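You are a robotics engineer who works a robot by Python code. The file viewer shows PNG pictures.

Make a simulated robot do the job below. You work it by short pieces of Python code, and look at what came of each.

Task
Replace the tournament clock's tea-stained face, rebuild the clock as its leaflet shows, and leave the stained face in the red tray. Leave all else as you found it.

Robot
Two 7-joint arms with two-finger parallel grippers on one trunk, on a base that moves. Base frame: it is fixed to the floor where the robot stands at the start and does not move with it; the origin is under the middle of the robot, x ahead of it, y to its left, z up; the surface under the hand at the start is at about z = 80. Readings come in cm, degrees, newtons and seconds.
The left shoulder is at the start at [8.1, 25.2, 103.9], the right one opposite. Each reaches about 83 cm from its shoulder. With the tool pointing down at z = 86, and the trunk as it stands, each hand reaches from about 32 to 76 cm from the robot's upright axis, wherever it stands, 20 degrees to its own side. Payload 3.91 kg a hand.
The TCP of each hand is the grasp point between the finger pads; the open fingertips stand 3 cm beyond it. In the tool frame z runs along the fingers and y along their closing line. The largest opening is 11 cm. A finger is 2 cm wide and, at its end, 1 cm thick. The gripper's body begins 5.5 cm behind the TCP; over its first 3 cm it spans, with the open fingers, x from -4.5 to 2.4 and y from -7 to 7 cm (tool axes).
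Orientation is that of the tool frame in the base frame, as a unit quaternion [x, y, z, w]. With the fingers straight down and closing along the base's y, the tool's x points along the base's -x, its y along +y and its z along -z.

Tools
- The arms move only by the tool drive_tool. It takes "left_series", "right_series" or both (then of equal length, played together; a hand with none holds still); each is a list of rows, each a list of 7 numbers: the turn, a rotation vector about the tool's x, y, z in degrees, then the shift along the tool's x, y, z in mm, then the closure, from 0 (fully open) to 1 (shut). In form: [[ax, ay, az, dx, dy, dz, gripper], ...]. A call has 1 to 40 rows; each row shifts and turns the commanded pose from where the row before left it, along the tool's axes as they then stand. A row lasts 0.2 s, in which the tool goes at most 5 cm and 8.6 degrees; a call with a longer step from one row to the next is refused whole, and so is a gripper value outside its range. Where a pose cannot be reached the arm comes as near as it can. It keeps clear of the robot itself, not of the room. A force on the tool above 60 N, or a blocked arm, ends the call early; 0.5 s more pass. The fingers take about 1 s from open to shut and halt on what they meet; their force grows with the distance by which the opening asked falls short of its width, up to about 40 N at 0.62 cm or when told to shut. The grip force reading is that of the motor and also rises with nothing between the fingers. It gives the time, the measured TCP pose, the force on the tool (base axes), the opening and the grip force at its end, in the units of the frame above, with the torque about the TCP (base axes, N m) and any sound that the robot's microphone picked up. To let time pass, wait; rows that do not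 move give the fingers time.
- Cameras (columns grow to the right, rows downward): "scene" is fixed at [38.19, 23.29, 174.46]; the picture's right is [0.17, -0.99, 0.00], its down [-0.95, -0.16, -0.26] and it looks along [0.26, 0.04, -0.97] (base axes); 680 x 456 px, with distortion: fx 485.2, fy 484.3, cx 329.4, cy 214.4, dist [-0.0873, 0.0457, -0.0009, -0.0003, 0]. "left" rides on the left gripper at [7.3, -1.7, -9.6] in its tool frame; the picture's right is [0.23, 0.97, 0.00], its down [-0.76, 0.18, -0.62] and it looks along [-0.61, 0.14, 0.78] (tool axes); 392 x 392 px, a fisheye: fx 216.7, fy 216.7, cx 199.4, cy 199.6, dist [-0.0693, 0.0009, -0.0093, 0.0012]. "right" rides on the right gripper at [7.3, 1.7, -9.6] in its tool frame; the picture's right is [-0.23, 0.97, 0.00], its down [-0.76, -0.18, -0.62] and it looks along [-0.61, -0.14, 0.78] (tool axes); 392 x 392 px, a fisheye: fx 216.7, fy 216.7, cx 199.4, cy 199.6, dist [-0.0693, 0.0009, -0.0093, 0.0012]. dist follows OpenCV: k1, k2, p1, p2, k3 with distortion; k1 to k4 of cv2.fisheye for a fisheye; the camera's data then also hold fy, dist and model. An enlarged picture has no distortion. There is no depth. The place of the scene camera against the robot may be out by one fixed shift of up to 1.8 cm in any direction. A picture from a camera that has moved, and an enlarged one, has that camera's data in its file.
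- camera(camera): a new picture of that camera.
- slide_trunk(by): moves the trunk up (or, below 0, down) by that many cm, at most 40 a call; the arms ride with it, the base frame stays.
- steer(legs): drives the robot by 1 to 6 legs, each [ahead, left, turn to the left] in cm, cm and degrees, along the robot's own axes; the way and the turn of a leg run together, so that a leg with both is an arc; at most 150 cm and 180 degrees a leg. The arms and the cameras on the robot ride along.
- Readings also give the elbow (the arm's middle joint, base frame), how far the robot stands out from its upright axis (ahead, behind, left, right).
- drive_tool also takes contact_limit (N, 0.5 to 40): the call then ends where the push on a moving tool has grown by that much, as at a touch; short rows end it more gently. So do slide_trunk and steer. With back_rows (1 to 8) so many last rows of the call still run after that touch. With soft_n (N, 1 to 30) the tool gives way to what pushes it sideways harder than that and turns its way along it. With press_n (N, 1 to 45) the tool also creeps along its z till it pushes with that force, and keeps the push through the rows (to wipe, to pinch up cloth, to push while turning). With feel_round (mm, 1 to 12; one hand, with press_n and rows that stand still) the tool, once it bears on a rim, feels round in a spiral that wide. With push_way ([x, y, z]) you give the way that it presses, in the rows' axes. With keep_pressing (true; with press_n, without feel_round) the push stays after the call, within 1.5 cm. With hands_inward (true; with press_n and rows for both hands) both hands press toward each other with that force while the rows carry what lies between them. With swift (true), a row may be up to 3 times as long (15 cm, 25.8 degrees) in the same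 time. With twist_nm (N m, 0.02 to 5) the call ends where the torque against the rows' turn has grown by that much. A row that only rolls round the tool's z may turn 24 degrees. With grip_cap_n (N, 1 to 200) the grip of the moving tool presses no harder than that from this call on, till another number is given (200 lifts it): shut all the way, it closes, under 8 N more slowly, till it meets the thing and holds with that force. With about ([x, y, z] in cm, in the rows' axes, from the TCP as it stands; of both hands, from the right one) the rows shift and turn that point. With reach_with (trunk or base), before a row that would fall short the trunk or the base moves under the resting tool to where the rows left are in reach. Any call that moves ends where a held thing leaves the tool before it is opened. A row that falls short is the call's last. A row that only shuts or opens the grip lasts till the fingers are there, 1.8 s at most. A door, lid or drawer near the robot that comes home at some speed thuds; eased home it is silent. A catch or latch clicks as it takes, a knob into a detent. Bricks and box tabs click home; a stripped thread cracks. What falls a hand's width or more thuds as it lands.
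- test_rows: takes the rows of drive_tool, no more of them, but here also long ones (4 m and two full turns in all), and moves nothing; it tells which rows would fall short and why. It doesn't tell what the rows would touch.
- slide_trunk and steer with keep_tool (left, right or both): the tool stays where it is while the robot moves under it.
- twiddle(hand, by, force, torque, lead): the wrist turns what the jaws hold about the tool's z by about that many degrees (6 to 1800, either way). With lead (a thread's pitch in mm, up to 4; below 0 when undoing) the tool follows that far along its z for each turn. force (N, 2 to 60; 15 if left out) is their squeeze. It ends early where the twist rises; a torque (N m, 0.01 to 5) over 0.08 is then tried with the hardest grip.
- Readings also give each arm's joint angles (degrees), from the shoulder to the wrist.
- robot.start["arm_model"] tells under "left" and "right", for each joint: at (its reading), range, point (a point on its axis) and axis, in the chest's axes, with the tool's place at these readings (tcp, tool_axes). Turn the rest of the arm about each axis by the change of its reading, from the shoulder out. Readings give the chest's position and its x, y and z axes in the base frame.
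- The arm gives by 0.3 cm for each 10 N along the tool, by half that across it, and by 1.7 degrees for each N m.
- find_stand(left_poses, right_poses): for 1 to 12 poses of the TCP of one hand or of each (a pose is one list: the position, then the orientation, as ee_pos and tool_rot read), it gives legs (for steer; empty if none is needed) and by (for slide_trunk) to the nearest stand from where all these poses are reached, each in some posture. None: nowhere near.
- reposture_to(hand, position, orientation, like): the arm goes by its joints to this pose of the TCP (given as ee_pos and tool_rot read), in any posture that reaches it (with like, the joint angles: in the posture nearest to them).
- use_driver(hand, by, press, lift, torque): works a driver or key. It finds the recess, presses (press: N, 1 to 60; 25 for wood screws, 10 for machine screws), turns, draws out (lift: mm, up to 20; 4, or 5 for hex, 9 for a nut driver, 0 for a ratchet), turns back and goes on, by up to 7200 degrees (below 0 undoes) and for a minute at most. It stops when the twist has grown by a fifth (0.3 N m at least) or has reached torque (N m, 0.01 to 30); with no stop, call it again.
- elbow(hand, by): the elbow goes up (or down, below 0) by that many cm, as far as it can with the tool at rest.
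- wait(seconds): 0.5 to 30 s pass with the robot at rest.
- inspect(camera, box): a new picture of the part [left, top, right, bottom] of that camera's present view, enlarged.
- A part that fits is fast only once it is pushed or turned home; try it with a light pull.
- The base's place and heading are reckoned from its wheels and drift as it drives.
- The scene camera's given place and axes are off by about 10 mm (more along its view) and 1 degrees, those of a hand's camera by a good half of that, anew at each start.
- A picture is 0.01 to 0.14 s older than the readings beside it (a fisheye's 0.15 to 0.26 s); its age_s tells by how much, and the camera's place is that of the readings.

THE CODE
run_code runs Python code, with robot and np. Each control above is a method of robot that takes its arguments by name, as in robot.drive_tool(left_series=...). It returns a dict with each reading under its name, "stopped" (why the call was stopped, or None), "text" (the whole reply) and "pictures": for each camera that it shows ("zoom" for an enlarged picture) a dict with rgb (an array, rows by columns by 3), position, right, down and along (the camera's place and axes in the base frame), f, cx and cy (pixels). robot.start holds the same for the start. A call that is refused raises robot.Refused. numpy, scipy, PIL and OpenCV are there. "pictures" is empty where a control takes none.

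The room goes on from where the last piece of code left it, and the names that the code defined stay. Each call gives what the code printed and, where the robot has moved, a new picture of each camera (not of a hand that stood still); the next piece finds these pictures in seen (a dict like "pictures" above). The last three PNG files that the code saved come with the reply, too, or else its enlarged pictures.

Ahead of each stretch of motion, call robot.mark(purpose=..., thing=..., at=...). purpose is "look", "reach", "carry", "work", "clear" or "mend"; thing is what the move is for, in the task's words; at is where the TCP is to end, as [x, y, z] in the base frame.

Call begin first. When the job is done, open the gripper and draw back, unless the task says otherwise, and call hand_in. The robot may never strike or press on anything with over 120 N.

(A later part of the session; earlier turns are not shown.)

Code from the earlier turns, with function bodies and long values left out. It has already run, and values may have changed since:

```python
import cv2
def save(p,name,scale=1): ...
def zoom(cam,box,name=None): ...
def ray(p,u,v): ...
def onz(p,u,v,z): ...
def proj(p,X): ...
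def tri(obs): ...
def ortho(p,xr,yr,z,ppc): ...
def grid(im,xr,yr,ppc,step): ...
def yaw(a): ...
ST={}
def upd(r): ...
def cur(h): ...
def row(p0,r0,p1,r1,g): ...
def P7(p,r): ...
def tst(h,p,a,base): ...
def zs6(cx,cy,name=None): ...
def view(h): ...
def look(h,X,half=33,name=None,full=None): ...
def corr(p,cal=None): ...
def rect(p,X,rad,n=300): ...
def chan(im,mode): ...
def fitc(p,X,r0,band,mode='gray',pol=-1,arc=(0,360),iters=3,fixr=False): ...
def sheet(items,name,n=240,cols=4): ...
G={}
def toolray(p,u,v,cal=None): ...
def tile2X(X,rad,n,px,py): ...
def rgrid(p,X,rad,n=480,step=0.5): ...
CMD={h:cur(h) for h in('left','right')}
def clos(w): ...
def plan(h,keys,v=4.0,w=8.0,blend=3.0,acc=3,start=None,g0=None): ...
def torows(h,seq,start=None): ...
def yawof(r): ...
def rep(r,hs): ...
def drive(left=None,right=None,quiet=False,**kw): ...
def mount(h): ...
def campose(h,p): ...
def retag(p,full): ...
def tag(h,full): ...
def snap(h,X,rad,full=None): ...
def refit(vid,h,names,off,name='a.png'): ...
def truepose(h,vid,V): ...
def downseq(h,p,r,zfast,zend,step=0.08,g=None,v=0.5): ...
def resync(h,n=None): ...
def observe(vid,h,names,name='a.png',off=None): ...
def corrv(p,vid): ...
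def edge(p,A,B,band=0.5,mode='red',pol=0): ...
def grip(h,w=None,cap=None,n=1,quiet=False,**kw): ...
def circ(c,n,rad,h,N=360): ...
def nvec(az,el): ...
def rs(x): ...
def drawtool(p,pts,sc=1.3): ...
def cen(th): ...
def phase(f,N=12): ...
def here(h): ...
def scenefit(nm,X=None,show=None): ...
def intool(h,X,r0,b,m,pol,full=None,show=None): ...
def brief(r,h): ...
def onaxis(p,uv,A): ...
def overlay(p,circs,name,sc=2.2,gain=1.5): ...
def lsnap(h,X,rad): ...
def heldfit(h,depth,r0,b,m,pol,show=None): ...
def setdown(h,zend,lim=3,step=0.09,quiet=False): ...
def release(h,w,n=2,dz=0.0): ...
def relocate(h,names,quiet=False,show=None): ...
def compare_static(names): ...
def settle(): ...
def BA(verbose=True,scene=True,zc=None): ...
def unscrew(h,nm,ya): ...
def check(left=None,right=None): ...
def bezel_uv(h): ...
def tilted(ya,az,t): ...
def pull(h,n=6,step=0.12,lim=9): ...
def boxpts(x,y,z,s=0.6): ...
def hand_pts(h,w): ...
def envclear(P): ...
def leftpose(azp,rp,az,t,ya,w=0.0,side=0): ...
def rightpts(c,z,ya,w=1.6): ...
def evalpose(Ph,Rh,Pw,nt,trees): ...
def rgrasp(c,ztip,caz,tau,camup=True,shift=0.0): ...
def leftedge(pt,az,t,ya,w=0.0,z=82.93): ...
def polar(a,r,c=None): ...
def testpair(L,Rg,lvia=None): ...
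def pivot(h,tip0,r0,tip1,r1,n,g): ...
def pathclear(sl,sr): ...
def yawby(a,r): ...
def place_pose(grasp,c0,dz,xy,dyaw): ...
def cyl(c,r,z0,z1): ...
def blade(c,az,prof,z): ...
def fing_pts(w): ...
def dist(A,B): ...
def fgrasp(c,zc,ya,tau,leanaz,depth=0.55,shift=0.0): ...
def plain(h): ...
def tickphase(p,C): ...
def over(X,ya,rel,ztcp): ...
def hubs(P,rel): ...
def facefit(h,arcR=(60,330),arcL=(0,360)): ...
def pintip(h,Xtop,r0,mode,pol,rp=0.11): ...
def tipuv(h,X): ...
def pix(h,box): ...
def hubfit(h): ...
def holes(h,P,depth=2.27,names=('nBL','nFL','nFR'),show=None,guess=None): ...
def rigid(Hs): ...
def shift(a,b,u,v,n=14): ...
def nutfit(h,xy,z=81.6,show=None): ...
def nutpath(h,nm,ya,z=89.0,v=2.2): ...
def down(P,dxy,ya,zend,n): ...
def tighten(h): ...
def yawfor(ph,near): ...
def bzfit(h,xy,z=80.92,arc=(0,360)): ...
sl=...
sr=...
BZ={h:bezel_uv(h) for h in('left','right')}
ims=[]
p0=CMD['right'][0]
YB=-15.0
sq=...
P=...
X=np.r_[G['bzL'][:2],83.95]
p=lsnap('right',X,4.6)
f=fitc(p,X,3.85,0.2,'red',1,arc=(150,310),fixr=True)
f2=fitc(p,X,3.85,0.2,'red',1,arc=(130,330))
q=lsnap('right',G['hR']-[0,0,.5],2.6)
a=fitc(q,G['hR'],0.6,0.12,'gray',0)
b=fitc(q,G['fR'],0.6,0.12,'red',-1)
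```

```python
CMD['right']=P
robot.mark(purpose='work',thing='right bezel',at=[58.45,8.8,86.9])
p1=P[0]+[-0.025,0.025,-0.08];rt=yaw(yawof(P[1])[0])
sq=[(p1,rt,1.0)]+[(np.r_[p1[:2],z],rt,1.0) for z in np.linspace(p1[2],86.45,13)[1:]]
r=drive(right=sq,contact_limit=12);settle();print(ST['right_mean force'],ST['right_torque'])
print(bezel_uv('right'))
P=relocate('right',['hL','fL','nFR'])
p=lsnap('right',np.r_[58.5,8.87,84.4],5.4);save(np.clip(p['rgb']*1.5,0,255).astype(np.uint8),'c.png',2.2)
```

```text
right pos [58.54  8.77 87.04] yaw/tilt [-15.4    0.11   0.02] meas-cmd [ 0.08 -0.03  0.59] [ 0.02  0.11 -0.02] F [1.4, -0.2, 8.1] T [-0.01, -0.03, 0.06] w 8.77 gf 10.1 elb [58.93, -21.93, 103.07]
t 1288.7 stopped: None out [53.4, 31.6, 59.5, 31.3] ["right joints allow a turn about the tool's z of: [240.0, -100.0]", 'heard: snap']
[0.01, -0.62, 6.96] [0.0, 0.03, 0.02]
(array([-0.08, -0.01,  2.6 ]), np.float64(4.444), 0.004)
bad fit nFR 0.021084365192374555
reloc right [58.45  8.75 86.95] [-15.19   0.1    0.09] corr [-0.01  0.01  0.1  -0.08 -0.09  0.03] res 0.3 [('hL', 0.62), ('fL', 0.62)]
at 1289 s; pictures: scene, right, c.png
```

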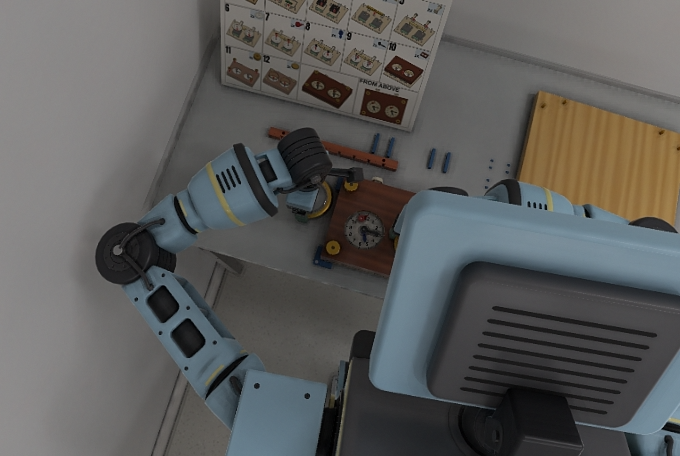

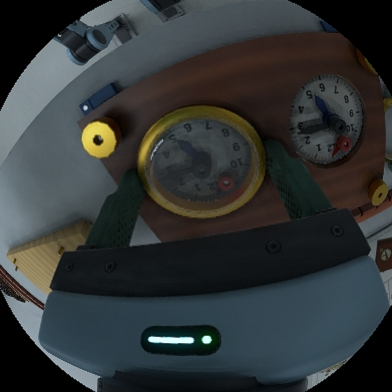

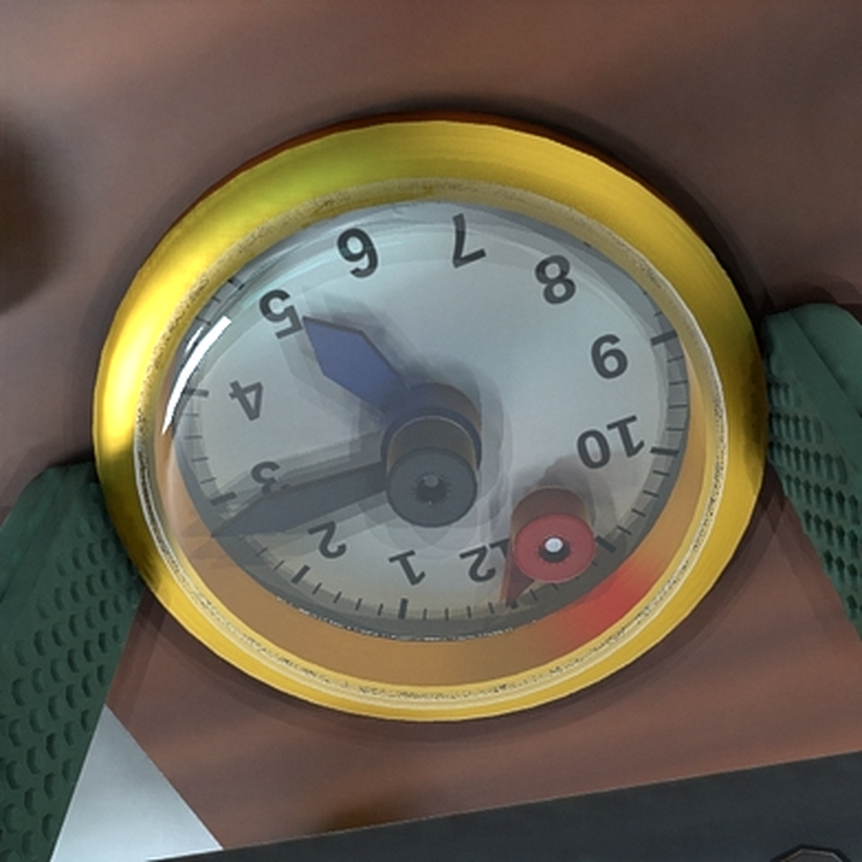

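```python
p0,r0=CMD['right']
r=drive(right=[(p0+[0,0,z],r0,1.0) for z in(0.25,0.5,0.65,0.76)],contact_limit=14);settle();print(ST['right_mean force'],ST['right_torque'])
print(bezel_uv('right'))
P=relocate('right',['hL','fL'])
X=np.array([58.47,8.77,84.38]);p=lsnap('right',X,5.0);f=fitc(p,X,4.42,0.2,'yel',-1);print(f['C'],f['r'])
```

```text
right pos [58.46  8.83 87.21] yaw/tilt [-15.4    0.24  -0.08] meas-cmd [ 0.    0.03 -0.  ] [-0.08  0.24 -0.02] F [-0.5, 0.4, -7.2] T [-0.03, 0.02, 0.0] w 8.78 gf 10.4 elb [58.82, -22.01, 103.19]
t 1290.5 stopped: None out [53.5, 31.5, 59.5, 31.3] ["right joints allow a turn about the tool's z of: [240.0, -100.0]"]
[-0.26, -0.17, -6.22] [0.01, 0.03, -0.03]
(array([0.07, 0.02, 2.6 ]), np.float64(4.364), 0.006)
reloc right [58.46  8.72 87.23] [-15.21   0.15  -0.07] corr [-0.02  0.02  0.15 -0.2  -0.07 -0.01] res 0.6 [('hL', 0.62), ('fL', 0.62)]
[58.52  8.69 84.38] 4.451868714439323
at 1291 s; pictures: scene, 1263_zoom.png, 1264_zoom.png, 1265_zoom.png
```

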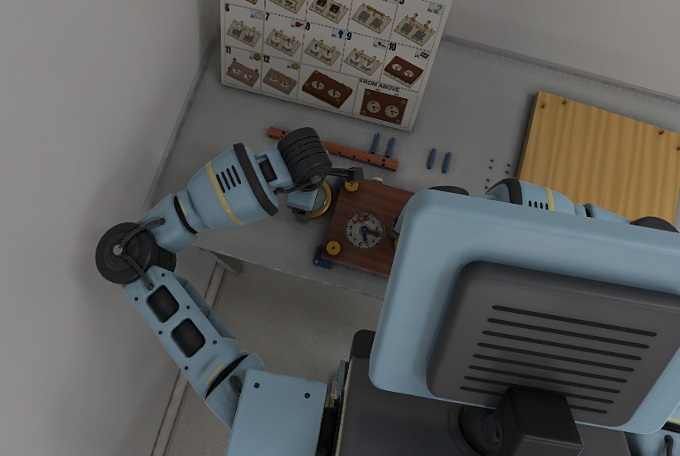

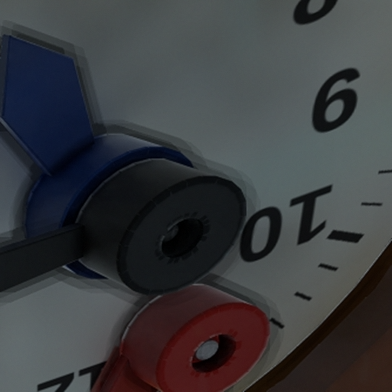

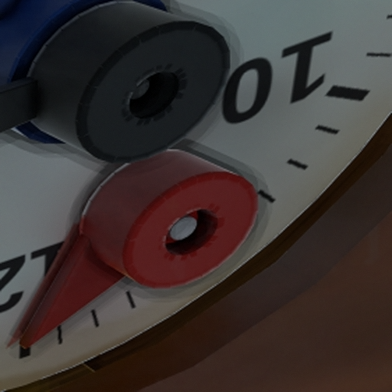

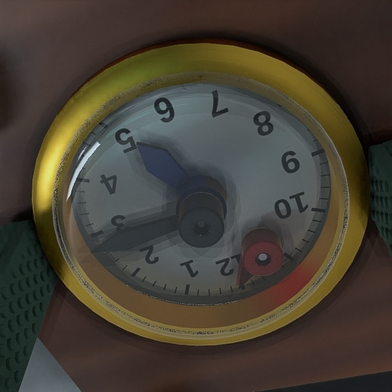

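```python
p0,r0=CMD['right']
robot.mark(purpose='clear',thing='right bezel',at=[54,-13,96])
r=drive(right=[(p0-[0,0,0.18],r0,1.0),(p0-[0,0,0.18],r0,clos(9.7))])
robot.mark(purpose='carry',thing='left bezel',at=[59.47,19.15,86.9])
p0=CMD['right'][0];pl=CMD['left'][0]
sr=plan('right',[(np.r_[p0[:2],92.5],None,None),(np.array([54.,-13.,96.]),yaw(15),None)],v=3.0,blend=3)
sl=plan('left',[(np.r_[pl[:2],91.0],None,None),(np.array([59.6,19.4,90.6]),yaw(84.4),None),(np.array([59.47,19.1,88.15]),yaw(84.4),None)],v=1.8,blend=[2.0,1.4],acc=3)
print(len(sl),len(sr),pathclear([(a,b,clos(8.8)) for a,b,c in sl],sr))
if check(left=sl,right=sr):
    r=drive(left=sl,right=sr);settle()
    print(bezel_uv('left'))
    P=relocate('left',['hL','fL','hR','fR','nFL'],show='a.png')
    p=lsnap('left',np.r_[59.5,19.2,84.8],5.4);save(np.clip(p['rgb']*1.5,0,255).astype(np.uint8),'c.png',2.2)
```

```text
right pos [58.55  8.75 87.32] yaw/tilt [-15.51  -0.24   0.08] meas-cmd [ 0.09 -0.05  0.29] [ 0.08 -0.24 -0.13] F [0.8, -0.7, -0.4] T [0.02, 0.0, -0.02] w 9.72 gf 0.2 elb [59.0, -21.82, 103.37]
t 1291.7 stopped: None out [53.5, 31.6, 59.5, 31.4] ["right joints allow a turn about the tool's z of: [240.0, -100.0]"]
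16 13 [ 6.8  6.8  7.   8.9 11.3 13.  13.9 14.7 15.6 16.5 17.  16.7 15.5 14.9 14.8 14.8]
test: every row is in reach
left pos [59.45 19.03 88.27] yaw/tilt [84.57  0.08 -0.08] meas-cmd [-0.02 -0.07  0.12] [-0.08  0.08  0.17] F [0.4, -0.4, -0.4] T [0.04, 0.01, 0.0] w 8.74 gf 9.4 elb [51.48, 48.49, 101.61]
right pos [ 54.05 -13.09  96.11] yaw/tilt [15.17 -0.24 -0.08] meas-cmd [ 0.05 -0.09  0.11] [-0.08 -0.24  0.17] F [-0.1, -0.7, 0.4] T [-0.02, 0.03, 0.02] w 9.72 gf 0.0 elb [52.03, -42.76, 108.49]
t 1295.2 stopped: None out [47.8, 31.5, 53.4, 51.9] ["left joints allow a turn about the tool's z of: [150.0, -180.0]", "right joints allow a turn about the tool's z of: [280.0, -70.0]"]
(array([-0.09,  0.01,  2.6 ]), np.float64(4.468), 0.006)
reloc left [59.43 19.14 88.15] [84.43  0.13 -0.04] corr [ 0.04  0.03 -0.07 -0.03 -0.08 -0.  ] res 1.0 [('hL', 0.61), ('fL', 0.6), ('hR', 0.6), ('fR', 0.6), ('nFL', 1.27)]
at 1296 s; pictures: scene, right, left, a.png, c.png
```

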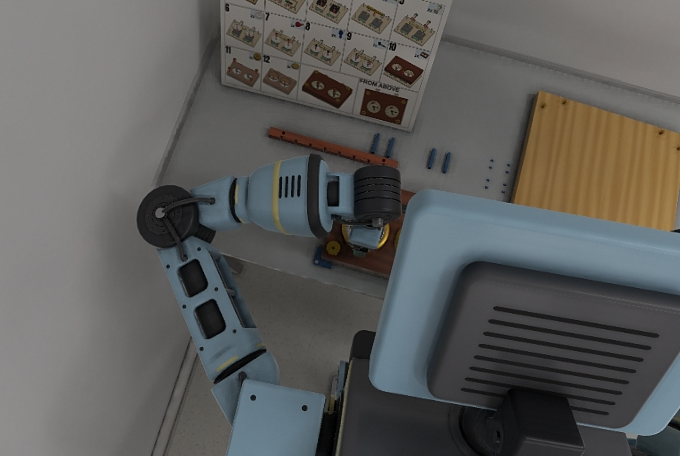

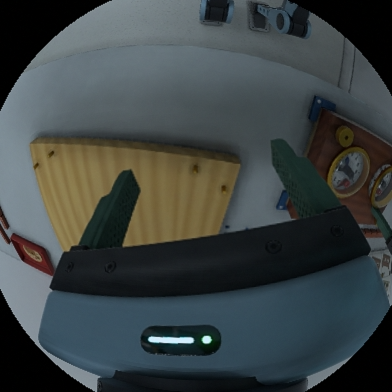

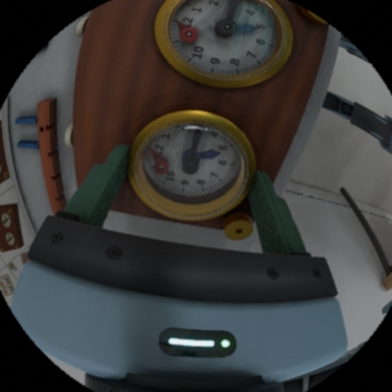

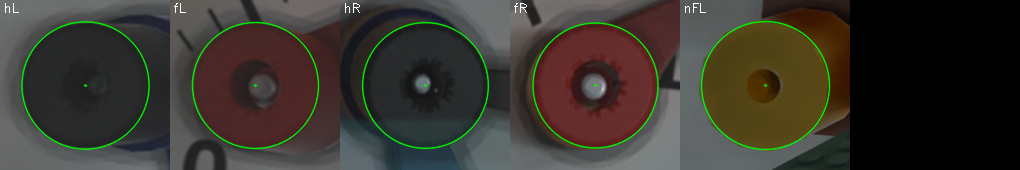

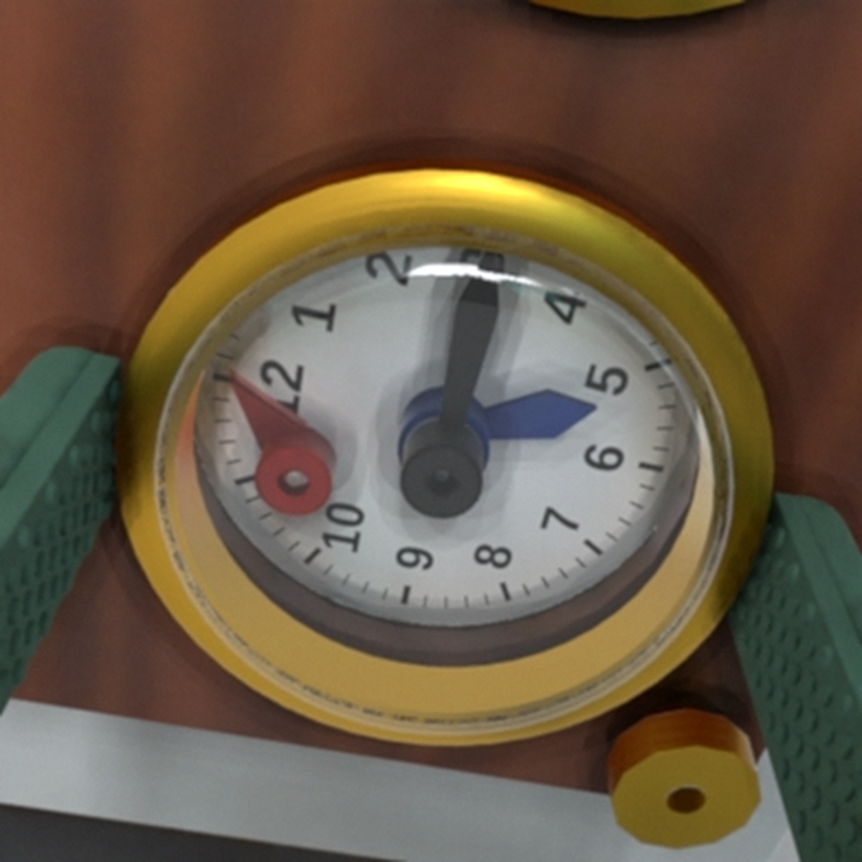

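```python
X=np.array([58.47,8.77,84.38]);p=lsnap('left',X,5.0);f=fitc(p,X,4.42,0.2,'yel',-1,arc=(-10,190));print(f['C'],f['r'],f['rms'],'-> left window',f['C'][:2]+(G['bzL']-G['bzR'])[:2])
tgt=0.5*(np.array([59.47,19.15])+f['C'][:2]+(G['bzL']-G['bzR'])[:2]);now=hubs(P,np.array([0.0,0.02,2.46]));print(tgt,now)
d=(tgt-now[:2])*0.8
if np.abs(d).max()<0.15:
    CMD['left']=P
    robot.mark(purpose='work',thing='left bezel',at=[59.47,19.15,86.9])
    p1=P[0]+[d[0],d[1],-0.1];rt=yaw(yawof(P[1])[0])
    sq=[(p1,rt,1.0)]+[(np.r_[p1[:2],z],rt,1.0) for z in np.r_[87.85,87.65,np.linspace(87.5,86.45,11)]]
    r=drive(left=sq,contact_limit=12);settle();print(ST['left_mean force'],ST['left_torque'])
    print(bezel_uv('left'))
    P=relocate('left',['hL','fL','hR','fR','nFL'])
    p=lsnap('left',np.r_[59.5,19.2,84.4],5.4);save(np.clip(p['rgb']*1.5,0,255).astype(np.uint8),'c.png',2.2)
```

```text
[58.52  8.84 84.38] 4.399845991302882 0.01606087934512468 -> left window [59.52 19.25]
[59.5 19.2] [59.41 19.14 85.69]
left pos [59.47 19.1  86.95] yaw/tilt [84.57 -0.16 -0.01] meas-cmd [-0.03 -0.09  0.5 ] [-0.01 -0.16  0.14] F [0.7, 0.6, 10.2] T [0.08, 0.44, 0.0] w 8.74 gf 9.9 elb [51.27, 48.19, 101.31]
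t 1298.7 stopped: None out [47.9, 31.5, 53.4, 52.0] ["left joints allow a turn about the tool's z of: [150.0, -180.0]"]
[0.71, 0.95, 9.15] [0.02, 0.34, -0.03]
(array([-0.1,  0. ,  2.6]), np.float64(4.467), 0.007)
reloc left [59.51 19.17 86.9 ] [84.51  0.03  0.03] corr [ 0.06  0.06 -0.01 -0.09  0.05 -0.01] res 0.9 [('hL', 0.61), ('fL', 0.6), ('hR', 0.6), ('fR', 0.6), ('nFL', 1.27)]
at 1299 s; pictures: scene, left, c.png
```

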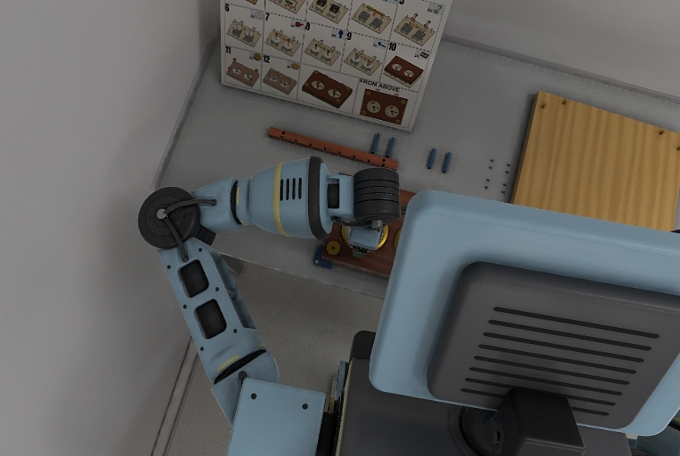

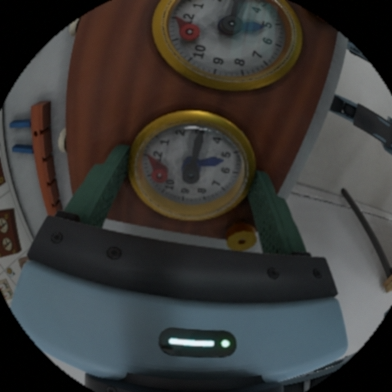

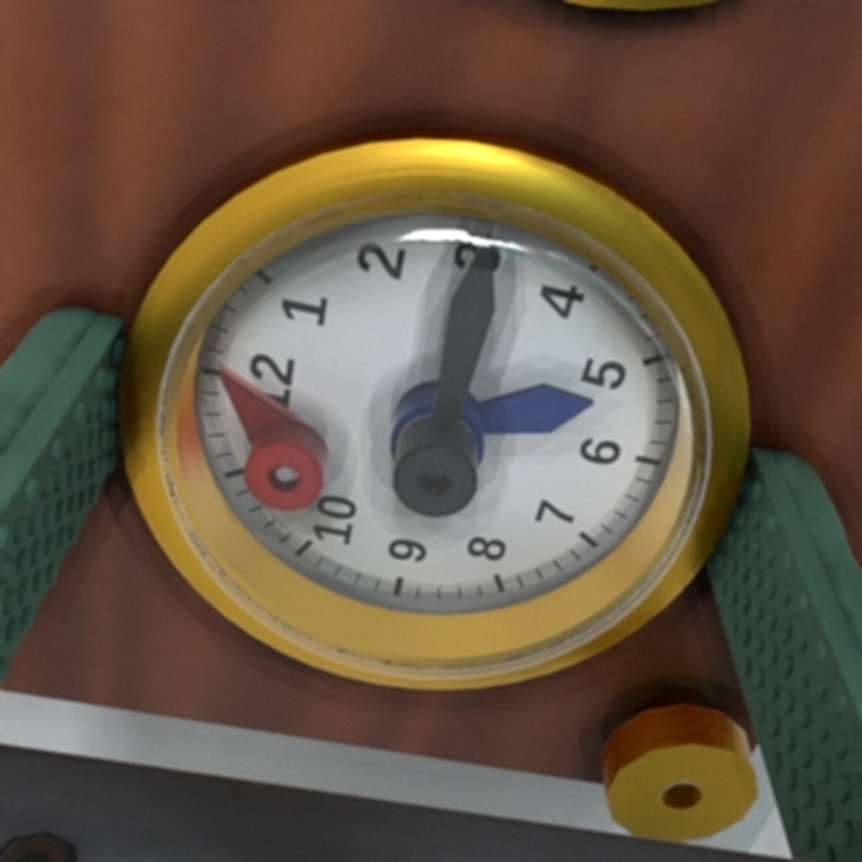

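```python
p0,r0=CMD['left']
robot.mark(purpose='work',thing='left bezel',at=[59.5,19.17,86.9])
r=drive(left=[(p0+[0,0,0.22],r0,1.0),(p0+[0,0,0.44],r0,1.0),(p0+[0,0,0.44],r0,clos(9.4)),(p0+[0,0,0.68],r0,clos(9.4))]);settle()
print(bezel_uv('left'));P=relocate('left',['hL','fL','hR','fR','nFL'])
X=np.array([59.5,19.2,84.38]);p=lsnap('left',X,5.0);f=fitc(p,X,4.42,0.2,'yel',-1);print(f['C'],f['r'],f['rms'])
save(np.clip(p['rgb']*1.5,0,255).astype(np.uint8),'c.png',2.2)
```

```text
left pos [59.47 18.97 87.2 ] yaw/tilt [84.65 -0.41  0.06] meas-cmd [-0.03 -0.22  0.07] [ 0.06 -0.41  0.22] F [0.3, -0.6, -1.2] T [0.01, 0.0, -0.03] w 9.46 gf 0.0 elb [51.48, 48.22, 101.16]
t 1300.5 stopped: None out [48.2, 31.5, 53.4, 51.9] ["left joints allow a turn about the tool's z of: [150.0, -180.0]"]
(array([ 0.05, -0.04,  2.6 ]), np.float64(4.359), 0.005)
reloc left [59.48 19.16 87.15] [84.5  -0.51  0.1 ] corr [ 0.06  0.07 -0.09  0.02  0.06  0.02] res 1.0 [('hL', 0.61), ('fL', 0.6), ('hR', 0.6), ('fR', 0.6), ('nFL', 1.27)]
[59.53 19.21 84.38] 4.4159320540829015 0.00728054749674234
at 1301 s; pictures: scene, left, c.png
```

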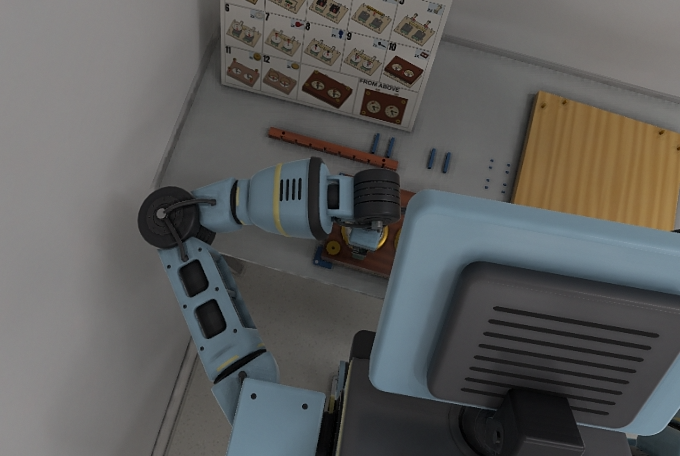

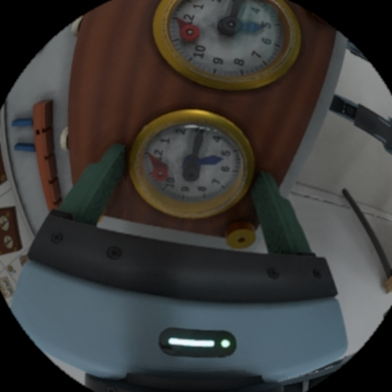

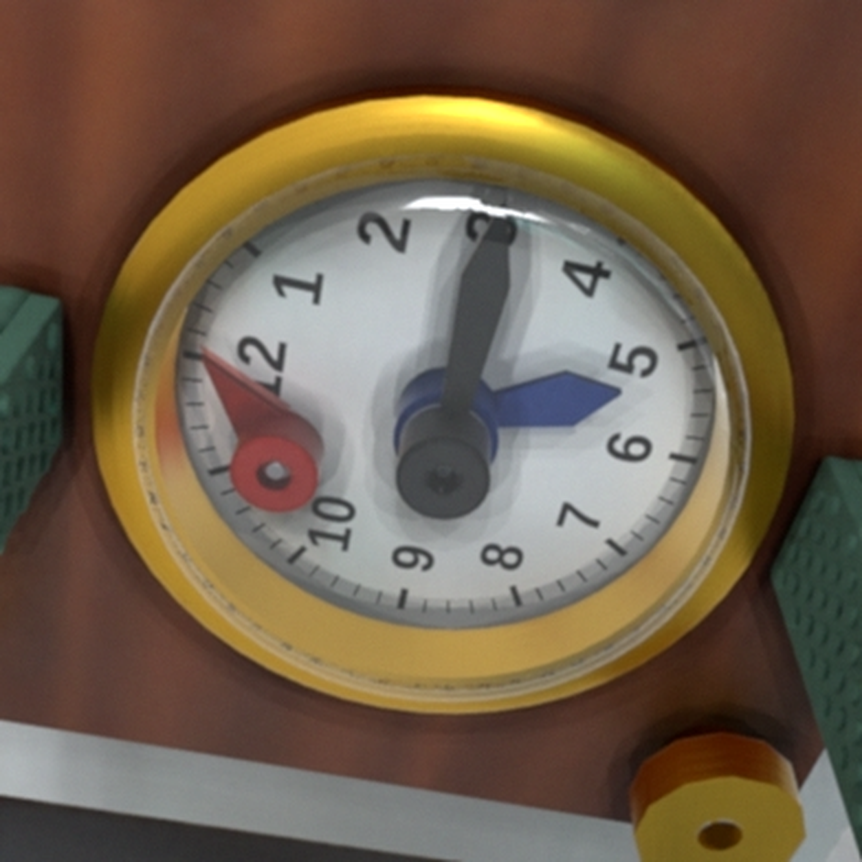

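```python
CMD['left']=P
rt=yaw(84.5);p1=P[0]+[0.04,0.02,-0.03]
r=drive(left=[(p1,rt,1.0)],grip_cap_n=14);print(bezel_uv('left'))
sq=[(np.r_[p1[:2],z],rt,1.0) for z in np.linspace(p1[2],86.55,7)[1:]]
r=drive(left=sq,contact_limit=14);settle();print(ST['left_mean force'],ST['left_torque'])
print(bezel_uv('left'));P=relocate('left',['hL','fL','hR','fR','nFL'])
p=lsnap('left',X,5.0);f=fitc(p,X,4.42,0.2,'yel',-1);print(f['C'],f['r'],f['rms'])
save(np.clip(p['rgb']*1.5,0,255).astype(np.uint8),'c.png',2.2)
```

```text
left pos [59.62 19.1  87.21] yaw/tilt [84.65  0.25 -0.07] meas-cmd [ 0.1  -0.08  0.09] [-0.07  0.25  0.15] F [0.1, -0.5, -0.5] T [-0.01, -0.02, -0.01] w 8.73 gf 11.0 elb [51.6, 48.11, 101.03]
t 1302.0 stopped: None out [48.0, 31.5, 53.4, 51.9] ["left joints allow a turn about the tool's z of: [150.0, -180.0]", 'heard: pop']
(array([ 0.01, -0.02,  2.6 ]), np.float64(4.387), 0.007)
left pos [59.59 18.95 87.05] yaw/tilt [84.73 -0.08  0.08] meas-cmd [ 0.07 -0.23  0.5 ] [ 0.08 -0.08  0.23] F [-1.3, 1.9, 7.4] T [0.02, 0.0, 0.05] w 8.73 gf 11.8 elb [51.28, 48.29, 100.72]
t 1303.6 stopped: None out [48.0, 31.5, 53.4, 51.9] ["left joints allow a turn about the tool's z of: [150.0, -190.0]"]
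[-0.81, 0.65, 8.68] [-0.01, 0.02, 0.0]
(array([-0.09, -0.  ,  2.6 ]), np.float64(4.443), 0.006)
reloc left [59.55 19.15 86.91] [84.59  0.03  0.09] corr [ 0.06  0.06 -0.07 -0.04  0.14 -0.03] res 0.9 [('hL', 0.61), ('fL', 0.6), ('hR', 0.6), ('fR', 0.6), ('nFL', 1.27)]
[59.57 19.2  84.38] 4.414309278990686 0.007359640969740511
at 1304 s; pictures: scene, left, c.png
```

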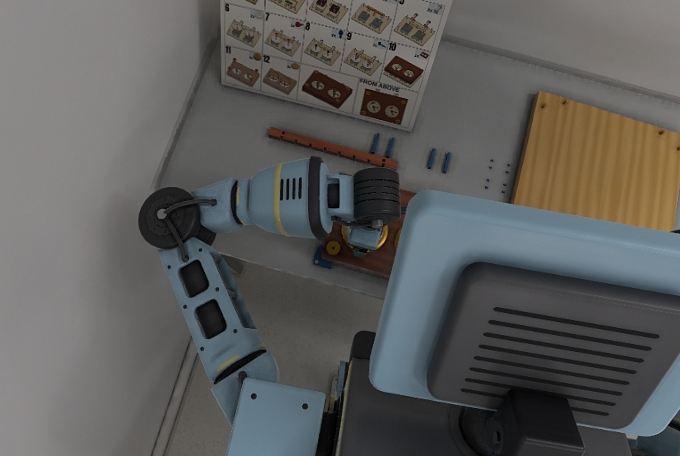

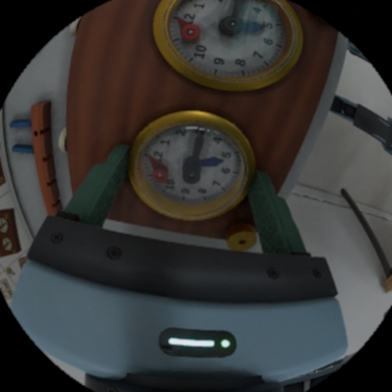

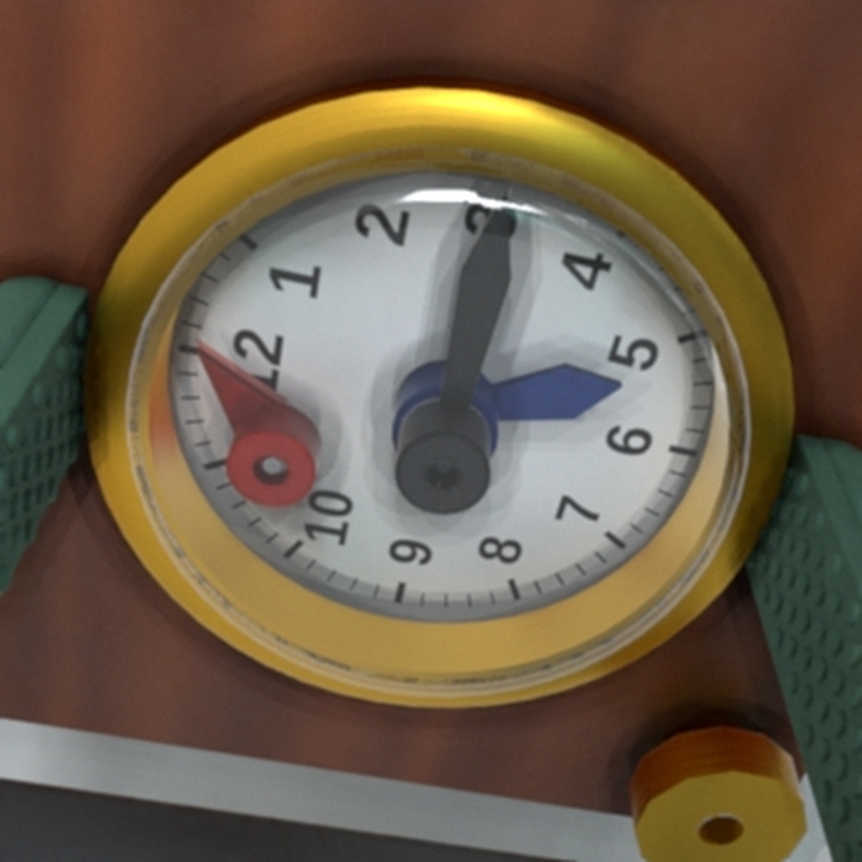

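```python
_upd0=upd
def upd(r):
    if 'heard' in r['text']: print('  SOUND:',[l for l in r['text'].split('\n') if 'heard' in l])
    return _upd0(r)
print(ST.get('heard'))
p0,r0=CMD['left']
r=drive(left=[(p0+[0,0,z],r0,1.0) for z in(0.22,0.42,0.54,0.62)],contact_limit=14);settle();print(ST['left_mean force'],ST['left_torque'])
print(bezel_uv('left'));P=relocate('left',['hL','fL','hR','fR','nFL'])
p=lsnap('left',X,5.0);f=fitc(p,X,4.42,0.2,'yel',-1);print(f['C'],f['r'],f['rms'])
save(np.clip(p['rgb']*1.5,0,255).astype(np.uint8),'c.png',2.2)
```

```text
pop
left pos [59.56 19.04 87.25] yaw/tilt [84.73  0.25 -0.07] meas-cmd [ 0.04 -0.14  0.08] [-0.07  0.25  0.23] F [-0.3, 0.4, 0.1] T [-0.02, 0.0, 0.01] w 8.72 gf 11.9 elb [51.04, 47.99, 101.25]
t 1305.2 stopped: None out [48.0, 31.5, 53.4, 51.9] ["left joints allow a turn about the tool's z of: [150.0, -180.0]"]
[-0.37, -0.01, -0.41] [-0.03, -0.01, -0.01]
(array([-0.1,  0. ,  2.6]), np.float64(4.441), 0.006)
reloc left [59.55 19.2  87.16] [84.56  0.21  0.01] corr [ 0.06  0.05 -0.01  0.04  0.21 -0.09] res 1.0 [('hL', 0.61), ('fL', 0.6), ('hR', 0.61), ('fR', 0.6), ('nFL', 1.28)]
[59.54 19.4  84.38] 4.502867756364428 0.007721310908964885
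at 1306 s; pictures: scene, c.png
```

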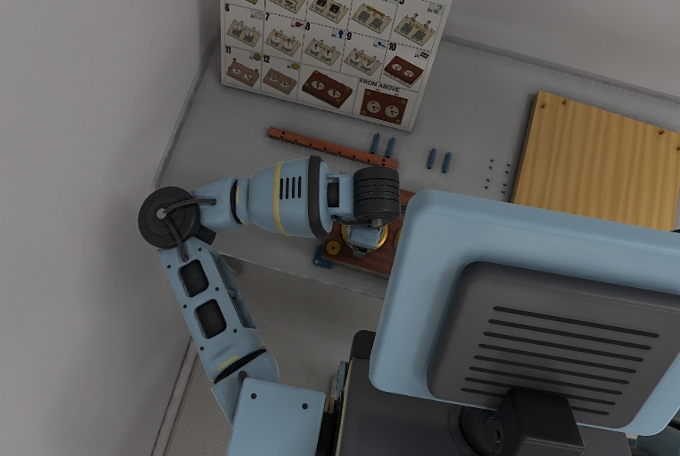

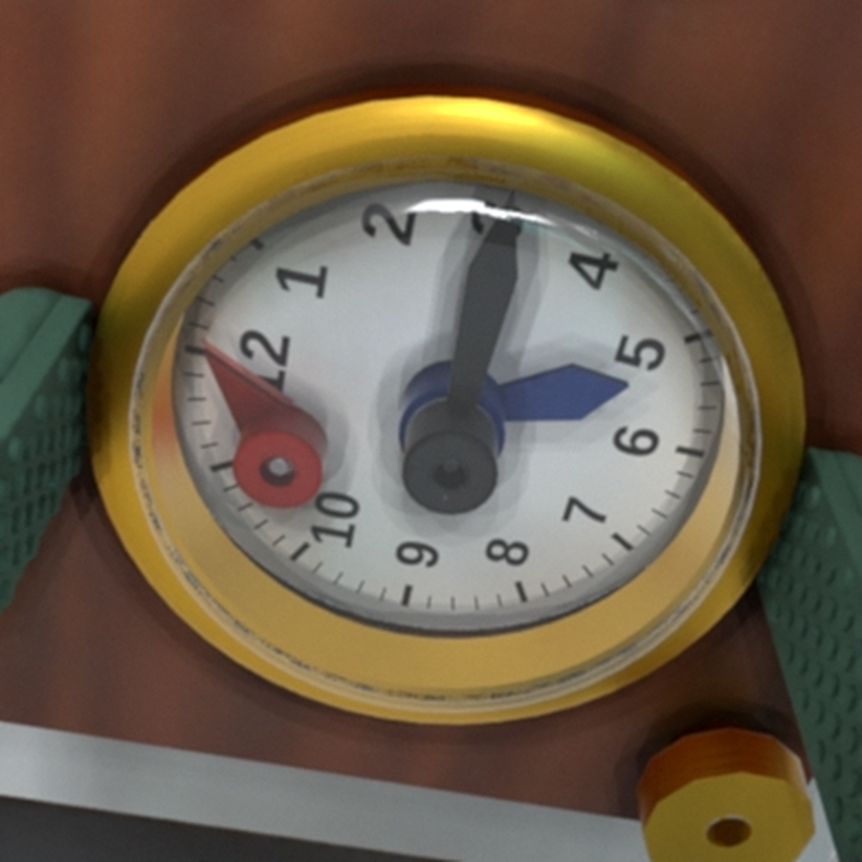

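```python
CMD['left']=P
robot.mark(purpose='mend',thing='left bezel',at=[59.52,19.19,86.9])
rt=yaw(84.5)
sq=plan('left',[(np.array([59.54,19.19,89.0]),rt,None)],v=0.8,acc=2)
sq+=plan('left',[(np.array([59.53,19.19,87.8]),rt,None)],v=0.6,acc=2,start=sq[-1][:2])
r=drive(left=sq);settle()
print(bezel_uv('left'));P=relocate('left',['hL','fL','hR','fR','nFL'])
now=hubs(P,np.array([-0.05,0.0,2.53]));d=(np.array([59.52,19.19])-now[:2])*0.7;print(now,d)
if np.abs(d).max()<0.15:
    CMD['left']=P
    p1=P[0]+[d[0],d[1],-0.1]
    sq=[(p1,rt,1.0)]+[(np.r_[p1[:2],z],rt,1.0) for z in np.linspace(p1[2],86.45,12)[1:]]
    r=drive(left=sq,contact_limit=14);settle();print(ST['left_mean force'],ST['left_torque'])
    print(bezel_uv('left'));P=relocate('left',['hL','fL','hR','fR','nFL'])
    p=lsnap('left',X,5.0);f=fitc(p,X,4.42,0.2,'yel',-1);print(f['C'],f['r'],f['rms'])
    save(np.clip(p['rgb']*1.5,0,255).astype(np.uint8),'c.png',2.2)
```

```text
left pos [59.65 18.95 87.81] yaw/tilt [84.73  0.25 -0.07] meas-cmd [ 0.12 -0.24  0.01] [-0.07  0.25  0.23] F [-0.5, 1.4, -0.5] T [-0.02, -0.01, -0.03] w 8.72 gf 11.6 elb [51.29, 48.41, 101.14]
t 1308.1 stopped: None out [48.0, 31.5, 53.3, 51.9] ["left joints allow a turn about the tool's z of: [150.0, -180.0]"]
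(array([-0.1,  0. ,  2.6]), np.float64(4.441), 0.007)
reloc left [59.59 19.17 87.76] [84.56  0.23  0.03] corr [ 0.05  0.05 -0.12 -0.05  0.07  0.03] res 1.0 [('hL', 0.61), ('fL', 0.6), ('hR', 0.6), ('fR', 0.59), ('nFL', 1.27)]
[59.59 19.22 85.23] [-0.05 -0.02]
  SOUND: ['heard: snap']
left pos [59.54 18.97 86.99] yaw/tilt [84.16 -0.15 -0.17] meas-cmd [-0.01 -0.18  0.54] [-0.17 -0.15 -0.34] F [-0.1, 0.1, 10.4] T [0.02, 0.2, -0.06] w 8.72 gf 12.2 elb [51.32, 48.22, 100.64]
t 1311.3 stopped: None out [47.9, 31.5, 53.4, 52.0] ["left joints allow a turn about the tool's z of: [150.0, -190.0]", 'heard: snap']
[-0.13, 0.68, 9.34] [0.03, 0.19, -0.04]
(array([-0.09, -0.01,  2.6 ]), np.float64(4.439), 0.006)
reloc left [59.51 19.16 86.91] [84.04 -0.09  0.06] corr [ 0.05  0.03 -0.03  0.05  0.01 -0.05] res 0.8 [('hL', 0.61), ('fL', 0.6), ('hR', 0.6), ('fR', 0.6), ('nFL', 1.27)]
[59.53 19.21 84.38] 4.416044644465561 0.006043590022835943
at 1312 s; pictures: scene, c.png
```

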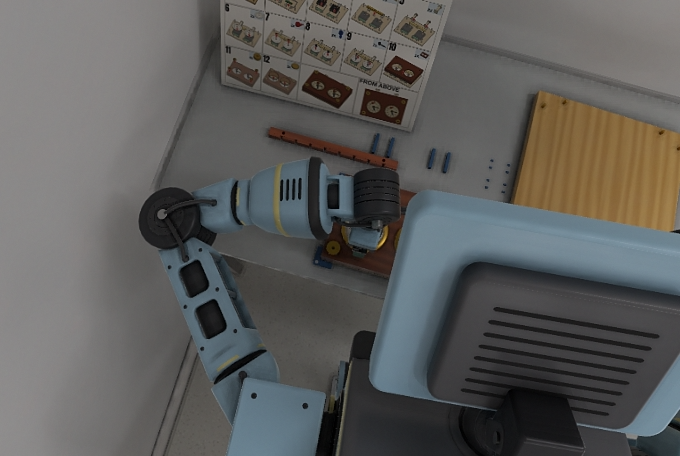

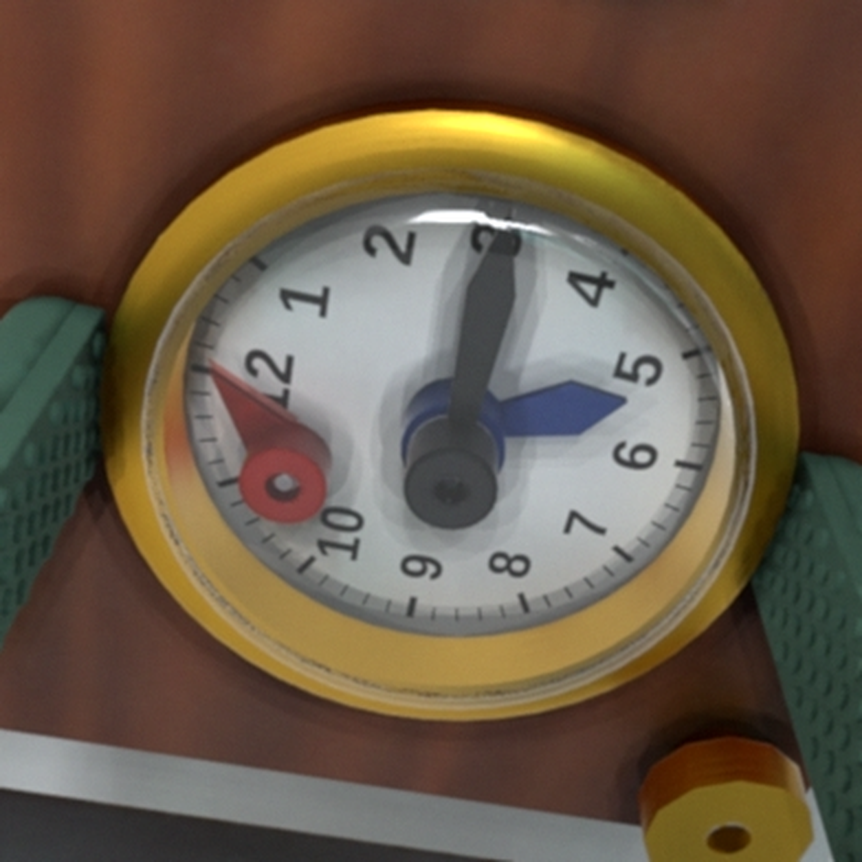

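```python
p0,r0=CMD['left']
robot.mark(purpose='work',thing='left bezel',at=[59.52,19.19,87.05])
r=drive(left=[(p0+[0,0,z],r0,1.0) for z in(0.22,0.42,0.53,0.59)],contact_limit=15);settle();print(ST['left_mean force'],ST['left_torque'])
print(bezel_uv('left'));P=relocate('left',['hL','fL','hR','fR','nFL'])
p=lsnap('left',X,5.0);f=fitc(p,X,4.42,0.2,'yel',-1);print(f['C'],f['r'],f['rms'])
```

```text
left pos [59.54 18.97 86.99] yaw/tilt [84.16 -0.16 -0.01] meas-cmd [-0.01 -0.18 -0.05] [-0.01 -0.16 -0.34] F [0.7, -0.7, -6.2] T [0.0, 0.09, -0.04] w 8.72 gf 12.2 elb [51.32, 48.22, 100.64]
t 1312.8 stopped: None out [47.9, 31.5, 53.4, 51.9] ["left joints allow a turn about the tool's z of: [150.0, -180.0]"]
[0.21, -0.61, -5.89] [0.03, 0.07, -0.02]
(array([-0.09, -0.  ,  2.6 ]), np.float64(4.44), 0.006)
reloc left [59.51 19.16 86.91] [84.01 -0.07  0.08] corr [ 0.06  0.06 -0.06  0.06  0.01 -0.05] res 1.1 [('hL', 0.61), ('fL', 0.6), ('hR', 0.6), ('fR', 0.6), ('nFL', 1.27)]
[59.53 19.21 84.38] 4.41808791589439 0.007167035716579839
at 1313 s; pictures: scene, 1363_zoom.png, 1364_zoom.png, 1365_zoom.png
```

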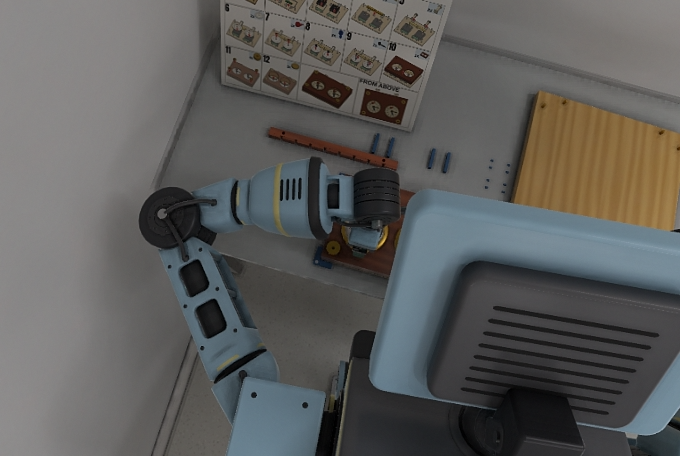

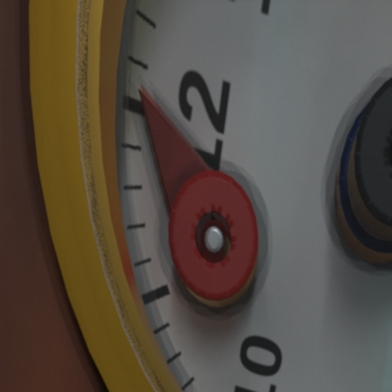

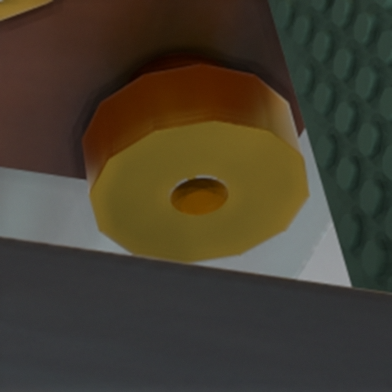

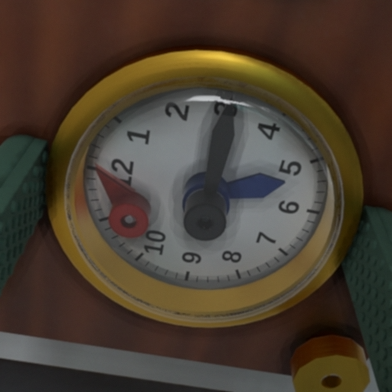

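```python
p0,r0=CMD['left']
robot.mark(purpose='clear',thing='left bezel',at=[67,35,97])
r=drive(left=[(p0-[0,0,0.12],r0,1.0),(p0-[0,0,0.12],r0,clos(9.7))])
p0=CMD['left'][0]
sl=plan('left',[(np.r_[p0[:2],93.5],None,None),(np.array([67.,35.,97.]),yaw(165),0.0)],v=3.0,blend=3)
if check(left=sl):
    r=drive(left=sl);settle();settle()
    P=relocate('left',['hL','fL','hR','fR','nFL','nBL','nBR'],show='a.png')
    p=lsnap('left',np.r_[60,14,84],13);save(np.clip(p['rgb']*1.4,0,255).astype(np.uint8),'c.png',2.6)
    for nm,c in(('L',(59.53,19.21)),('R',(58.52,8.8))):
        X=np.r_[c,84.38];p=lsnap('left',X,5.0);f=fitc(p,X,4.42,0.2,'yel',-1);print(nm,f['C'],f['r'],f['rms'])
```

```text
left pos [59.6  19.01 87.09] yaw/tilt [84.49 -0.25  0.07] meas-cmd [ 0.05 -0.14  0.17] [ 0.07 -0.25 -0.01] F [0.3, -0.1, 0.2] T [0.0, 0.04, -0.01] w 9.73 gf 0.0 elb [51.36, 48.36, 100.84]
t 1314.2 stopped: None out [48.4, 31.5, 53.4, 51.9] ["left joints allow a turn about the tool's z of: [150.0, -180.0]"]
test: every row is in reach
left pos [67.07 34.94 97.1 ] yaw/tilt [165.07  -0.33  -0.16] meas-cmd [ 0.07 -0.06  0.1 ] [-0.16 -0.33  0.07] F [0.3, -0.3, -0.4] T [-0.01, -0.02, -0.02] w 10.73 gf 0.1 elb [45.02, 54.57, 106.61]
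t 1317.6 stopped: None out [59.4, 31.5, 59.7, 51.9] ["left joints allow a turn about the tool's z of: [200.0, -140.0]"]
bad fit nFL 0.030814819034854724
reloc left [66.95 34.97 97.09] [164.94  -0.35  -0.13] corr [0.06 0.09 0.01 0.04 0.05 0.03] res 1.5 [('hL', 0.61), ('fL', 0.59), ('hR', 0.56), ('fR', 0.6), ('nBL', 1.27), ('nBR', 1.25)]
L [59.55 19.23 84.38] 4.413130208613225 0.007535035227239639
R [58.53  8.86 84.38] 4.416159190017855 0.014299956087530319
at 1319 s; pictures: scene, left, a.png, c.png
```

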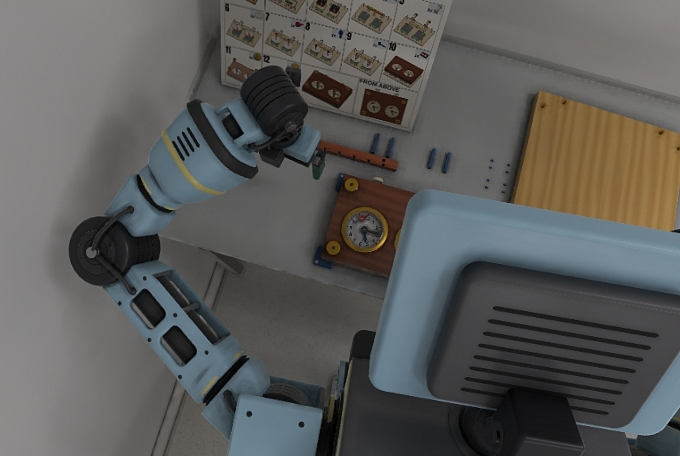

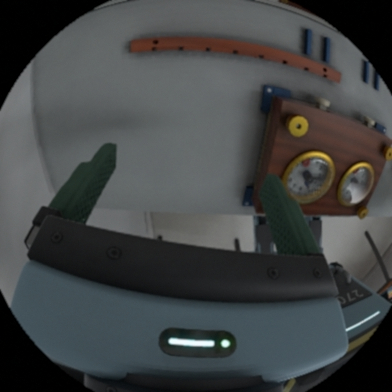

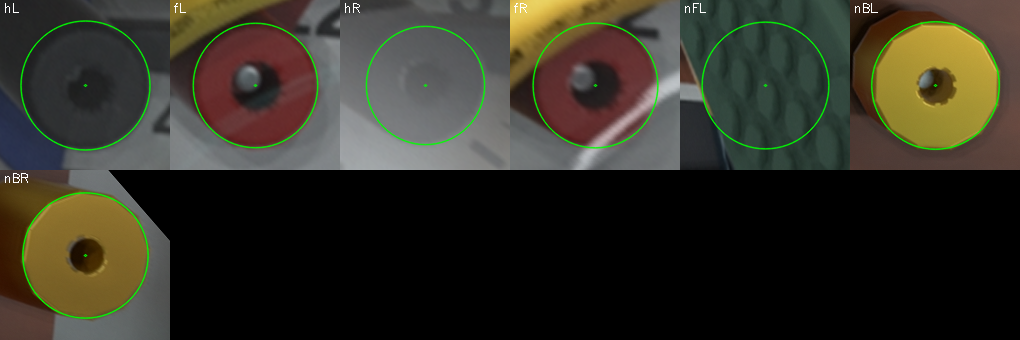

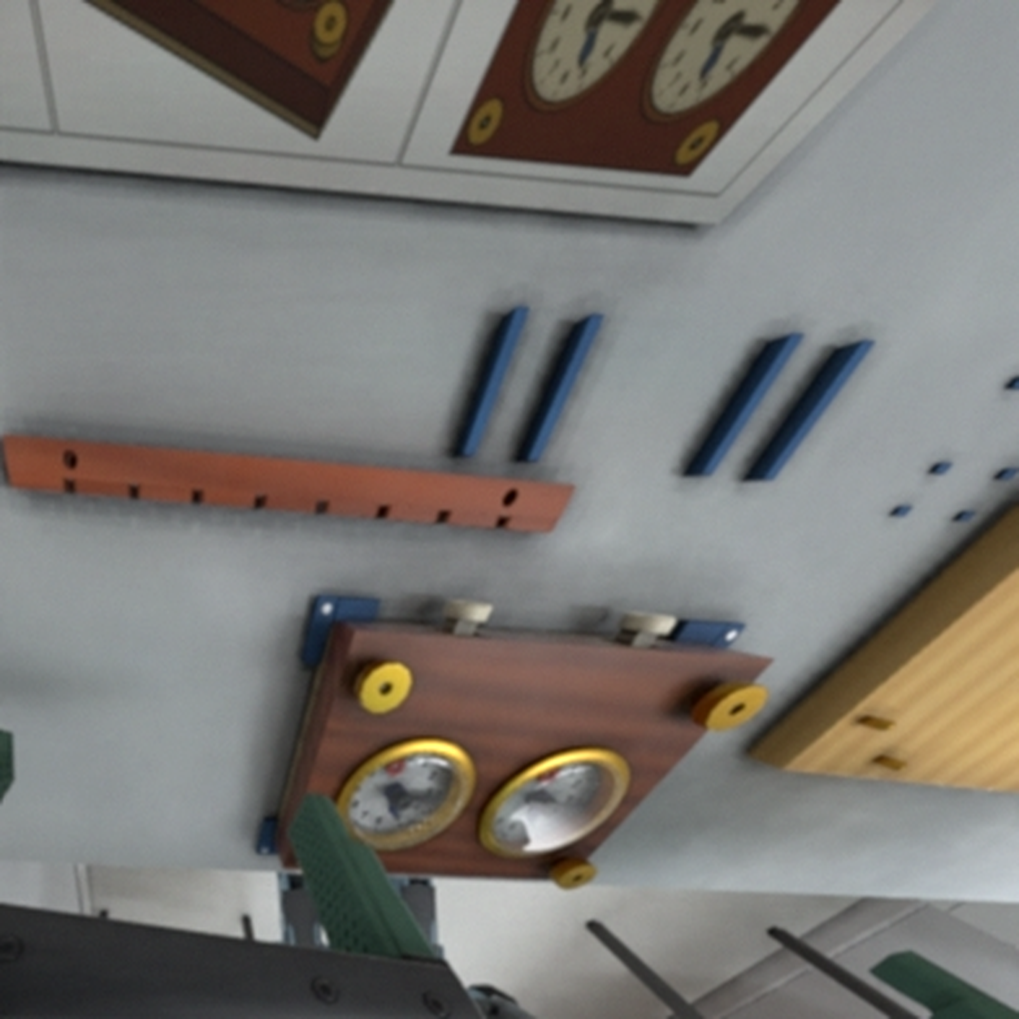

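```python
s0=robot.start['pictures']['scene']['rgb'];s1=view('scene')['rgb']
save(np.vstack([np.hstack([s0,s1])]),'a.png',1.15)
z1=zoom('scene',[300,160,420,290]);z2=zoom('right',[0,205,75,290]);z3=zoom('right',[295,85,392,225]);z4=zoom('scene',[355,72,415,128])
H=520
im=[cv2.resize(z['rgb'],(int(z['rgb'].shape[1]*H/z['rgb'].shape[0]),H)) for z in(z1,z2,z3,z4)]
save(np.clip(np.hstack(im)*1.3,0,255).astype(np.uint8),'b.png')
print(ST['left_gripper_width'],ST['right_gripper_width'],cur('left')[0],cur('right')[0])
```

```text
10.73 9.72 [67.07 34.91 97.09] [ 54.05 -13.08  96.11]
at 1319 s; pictures: a.png
```

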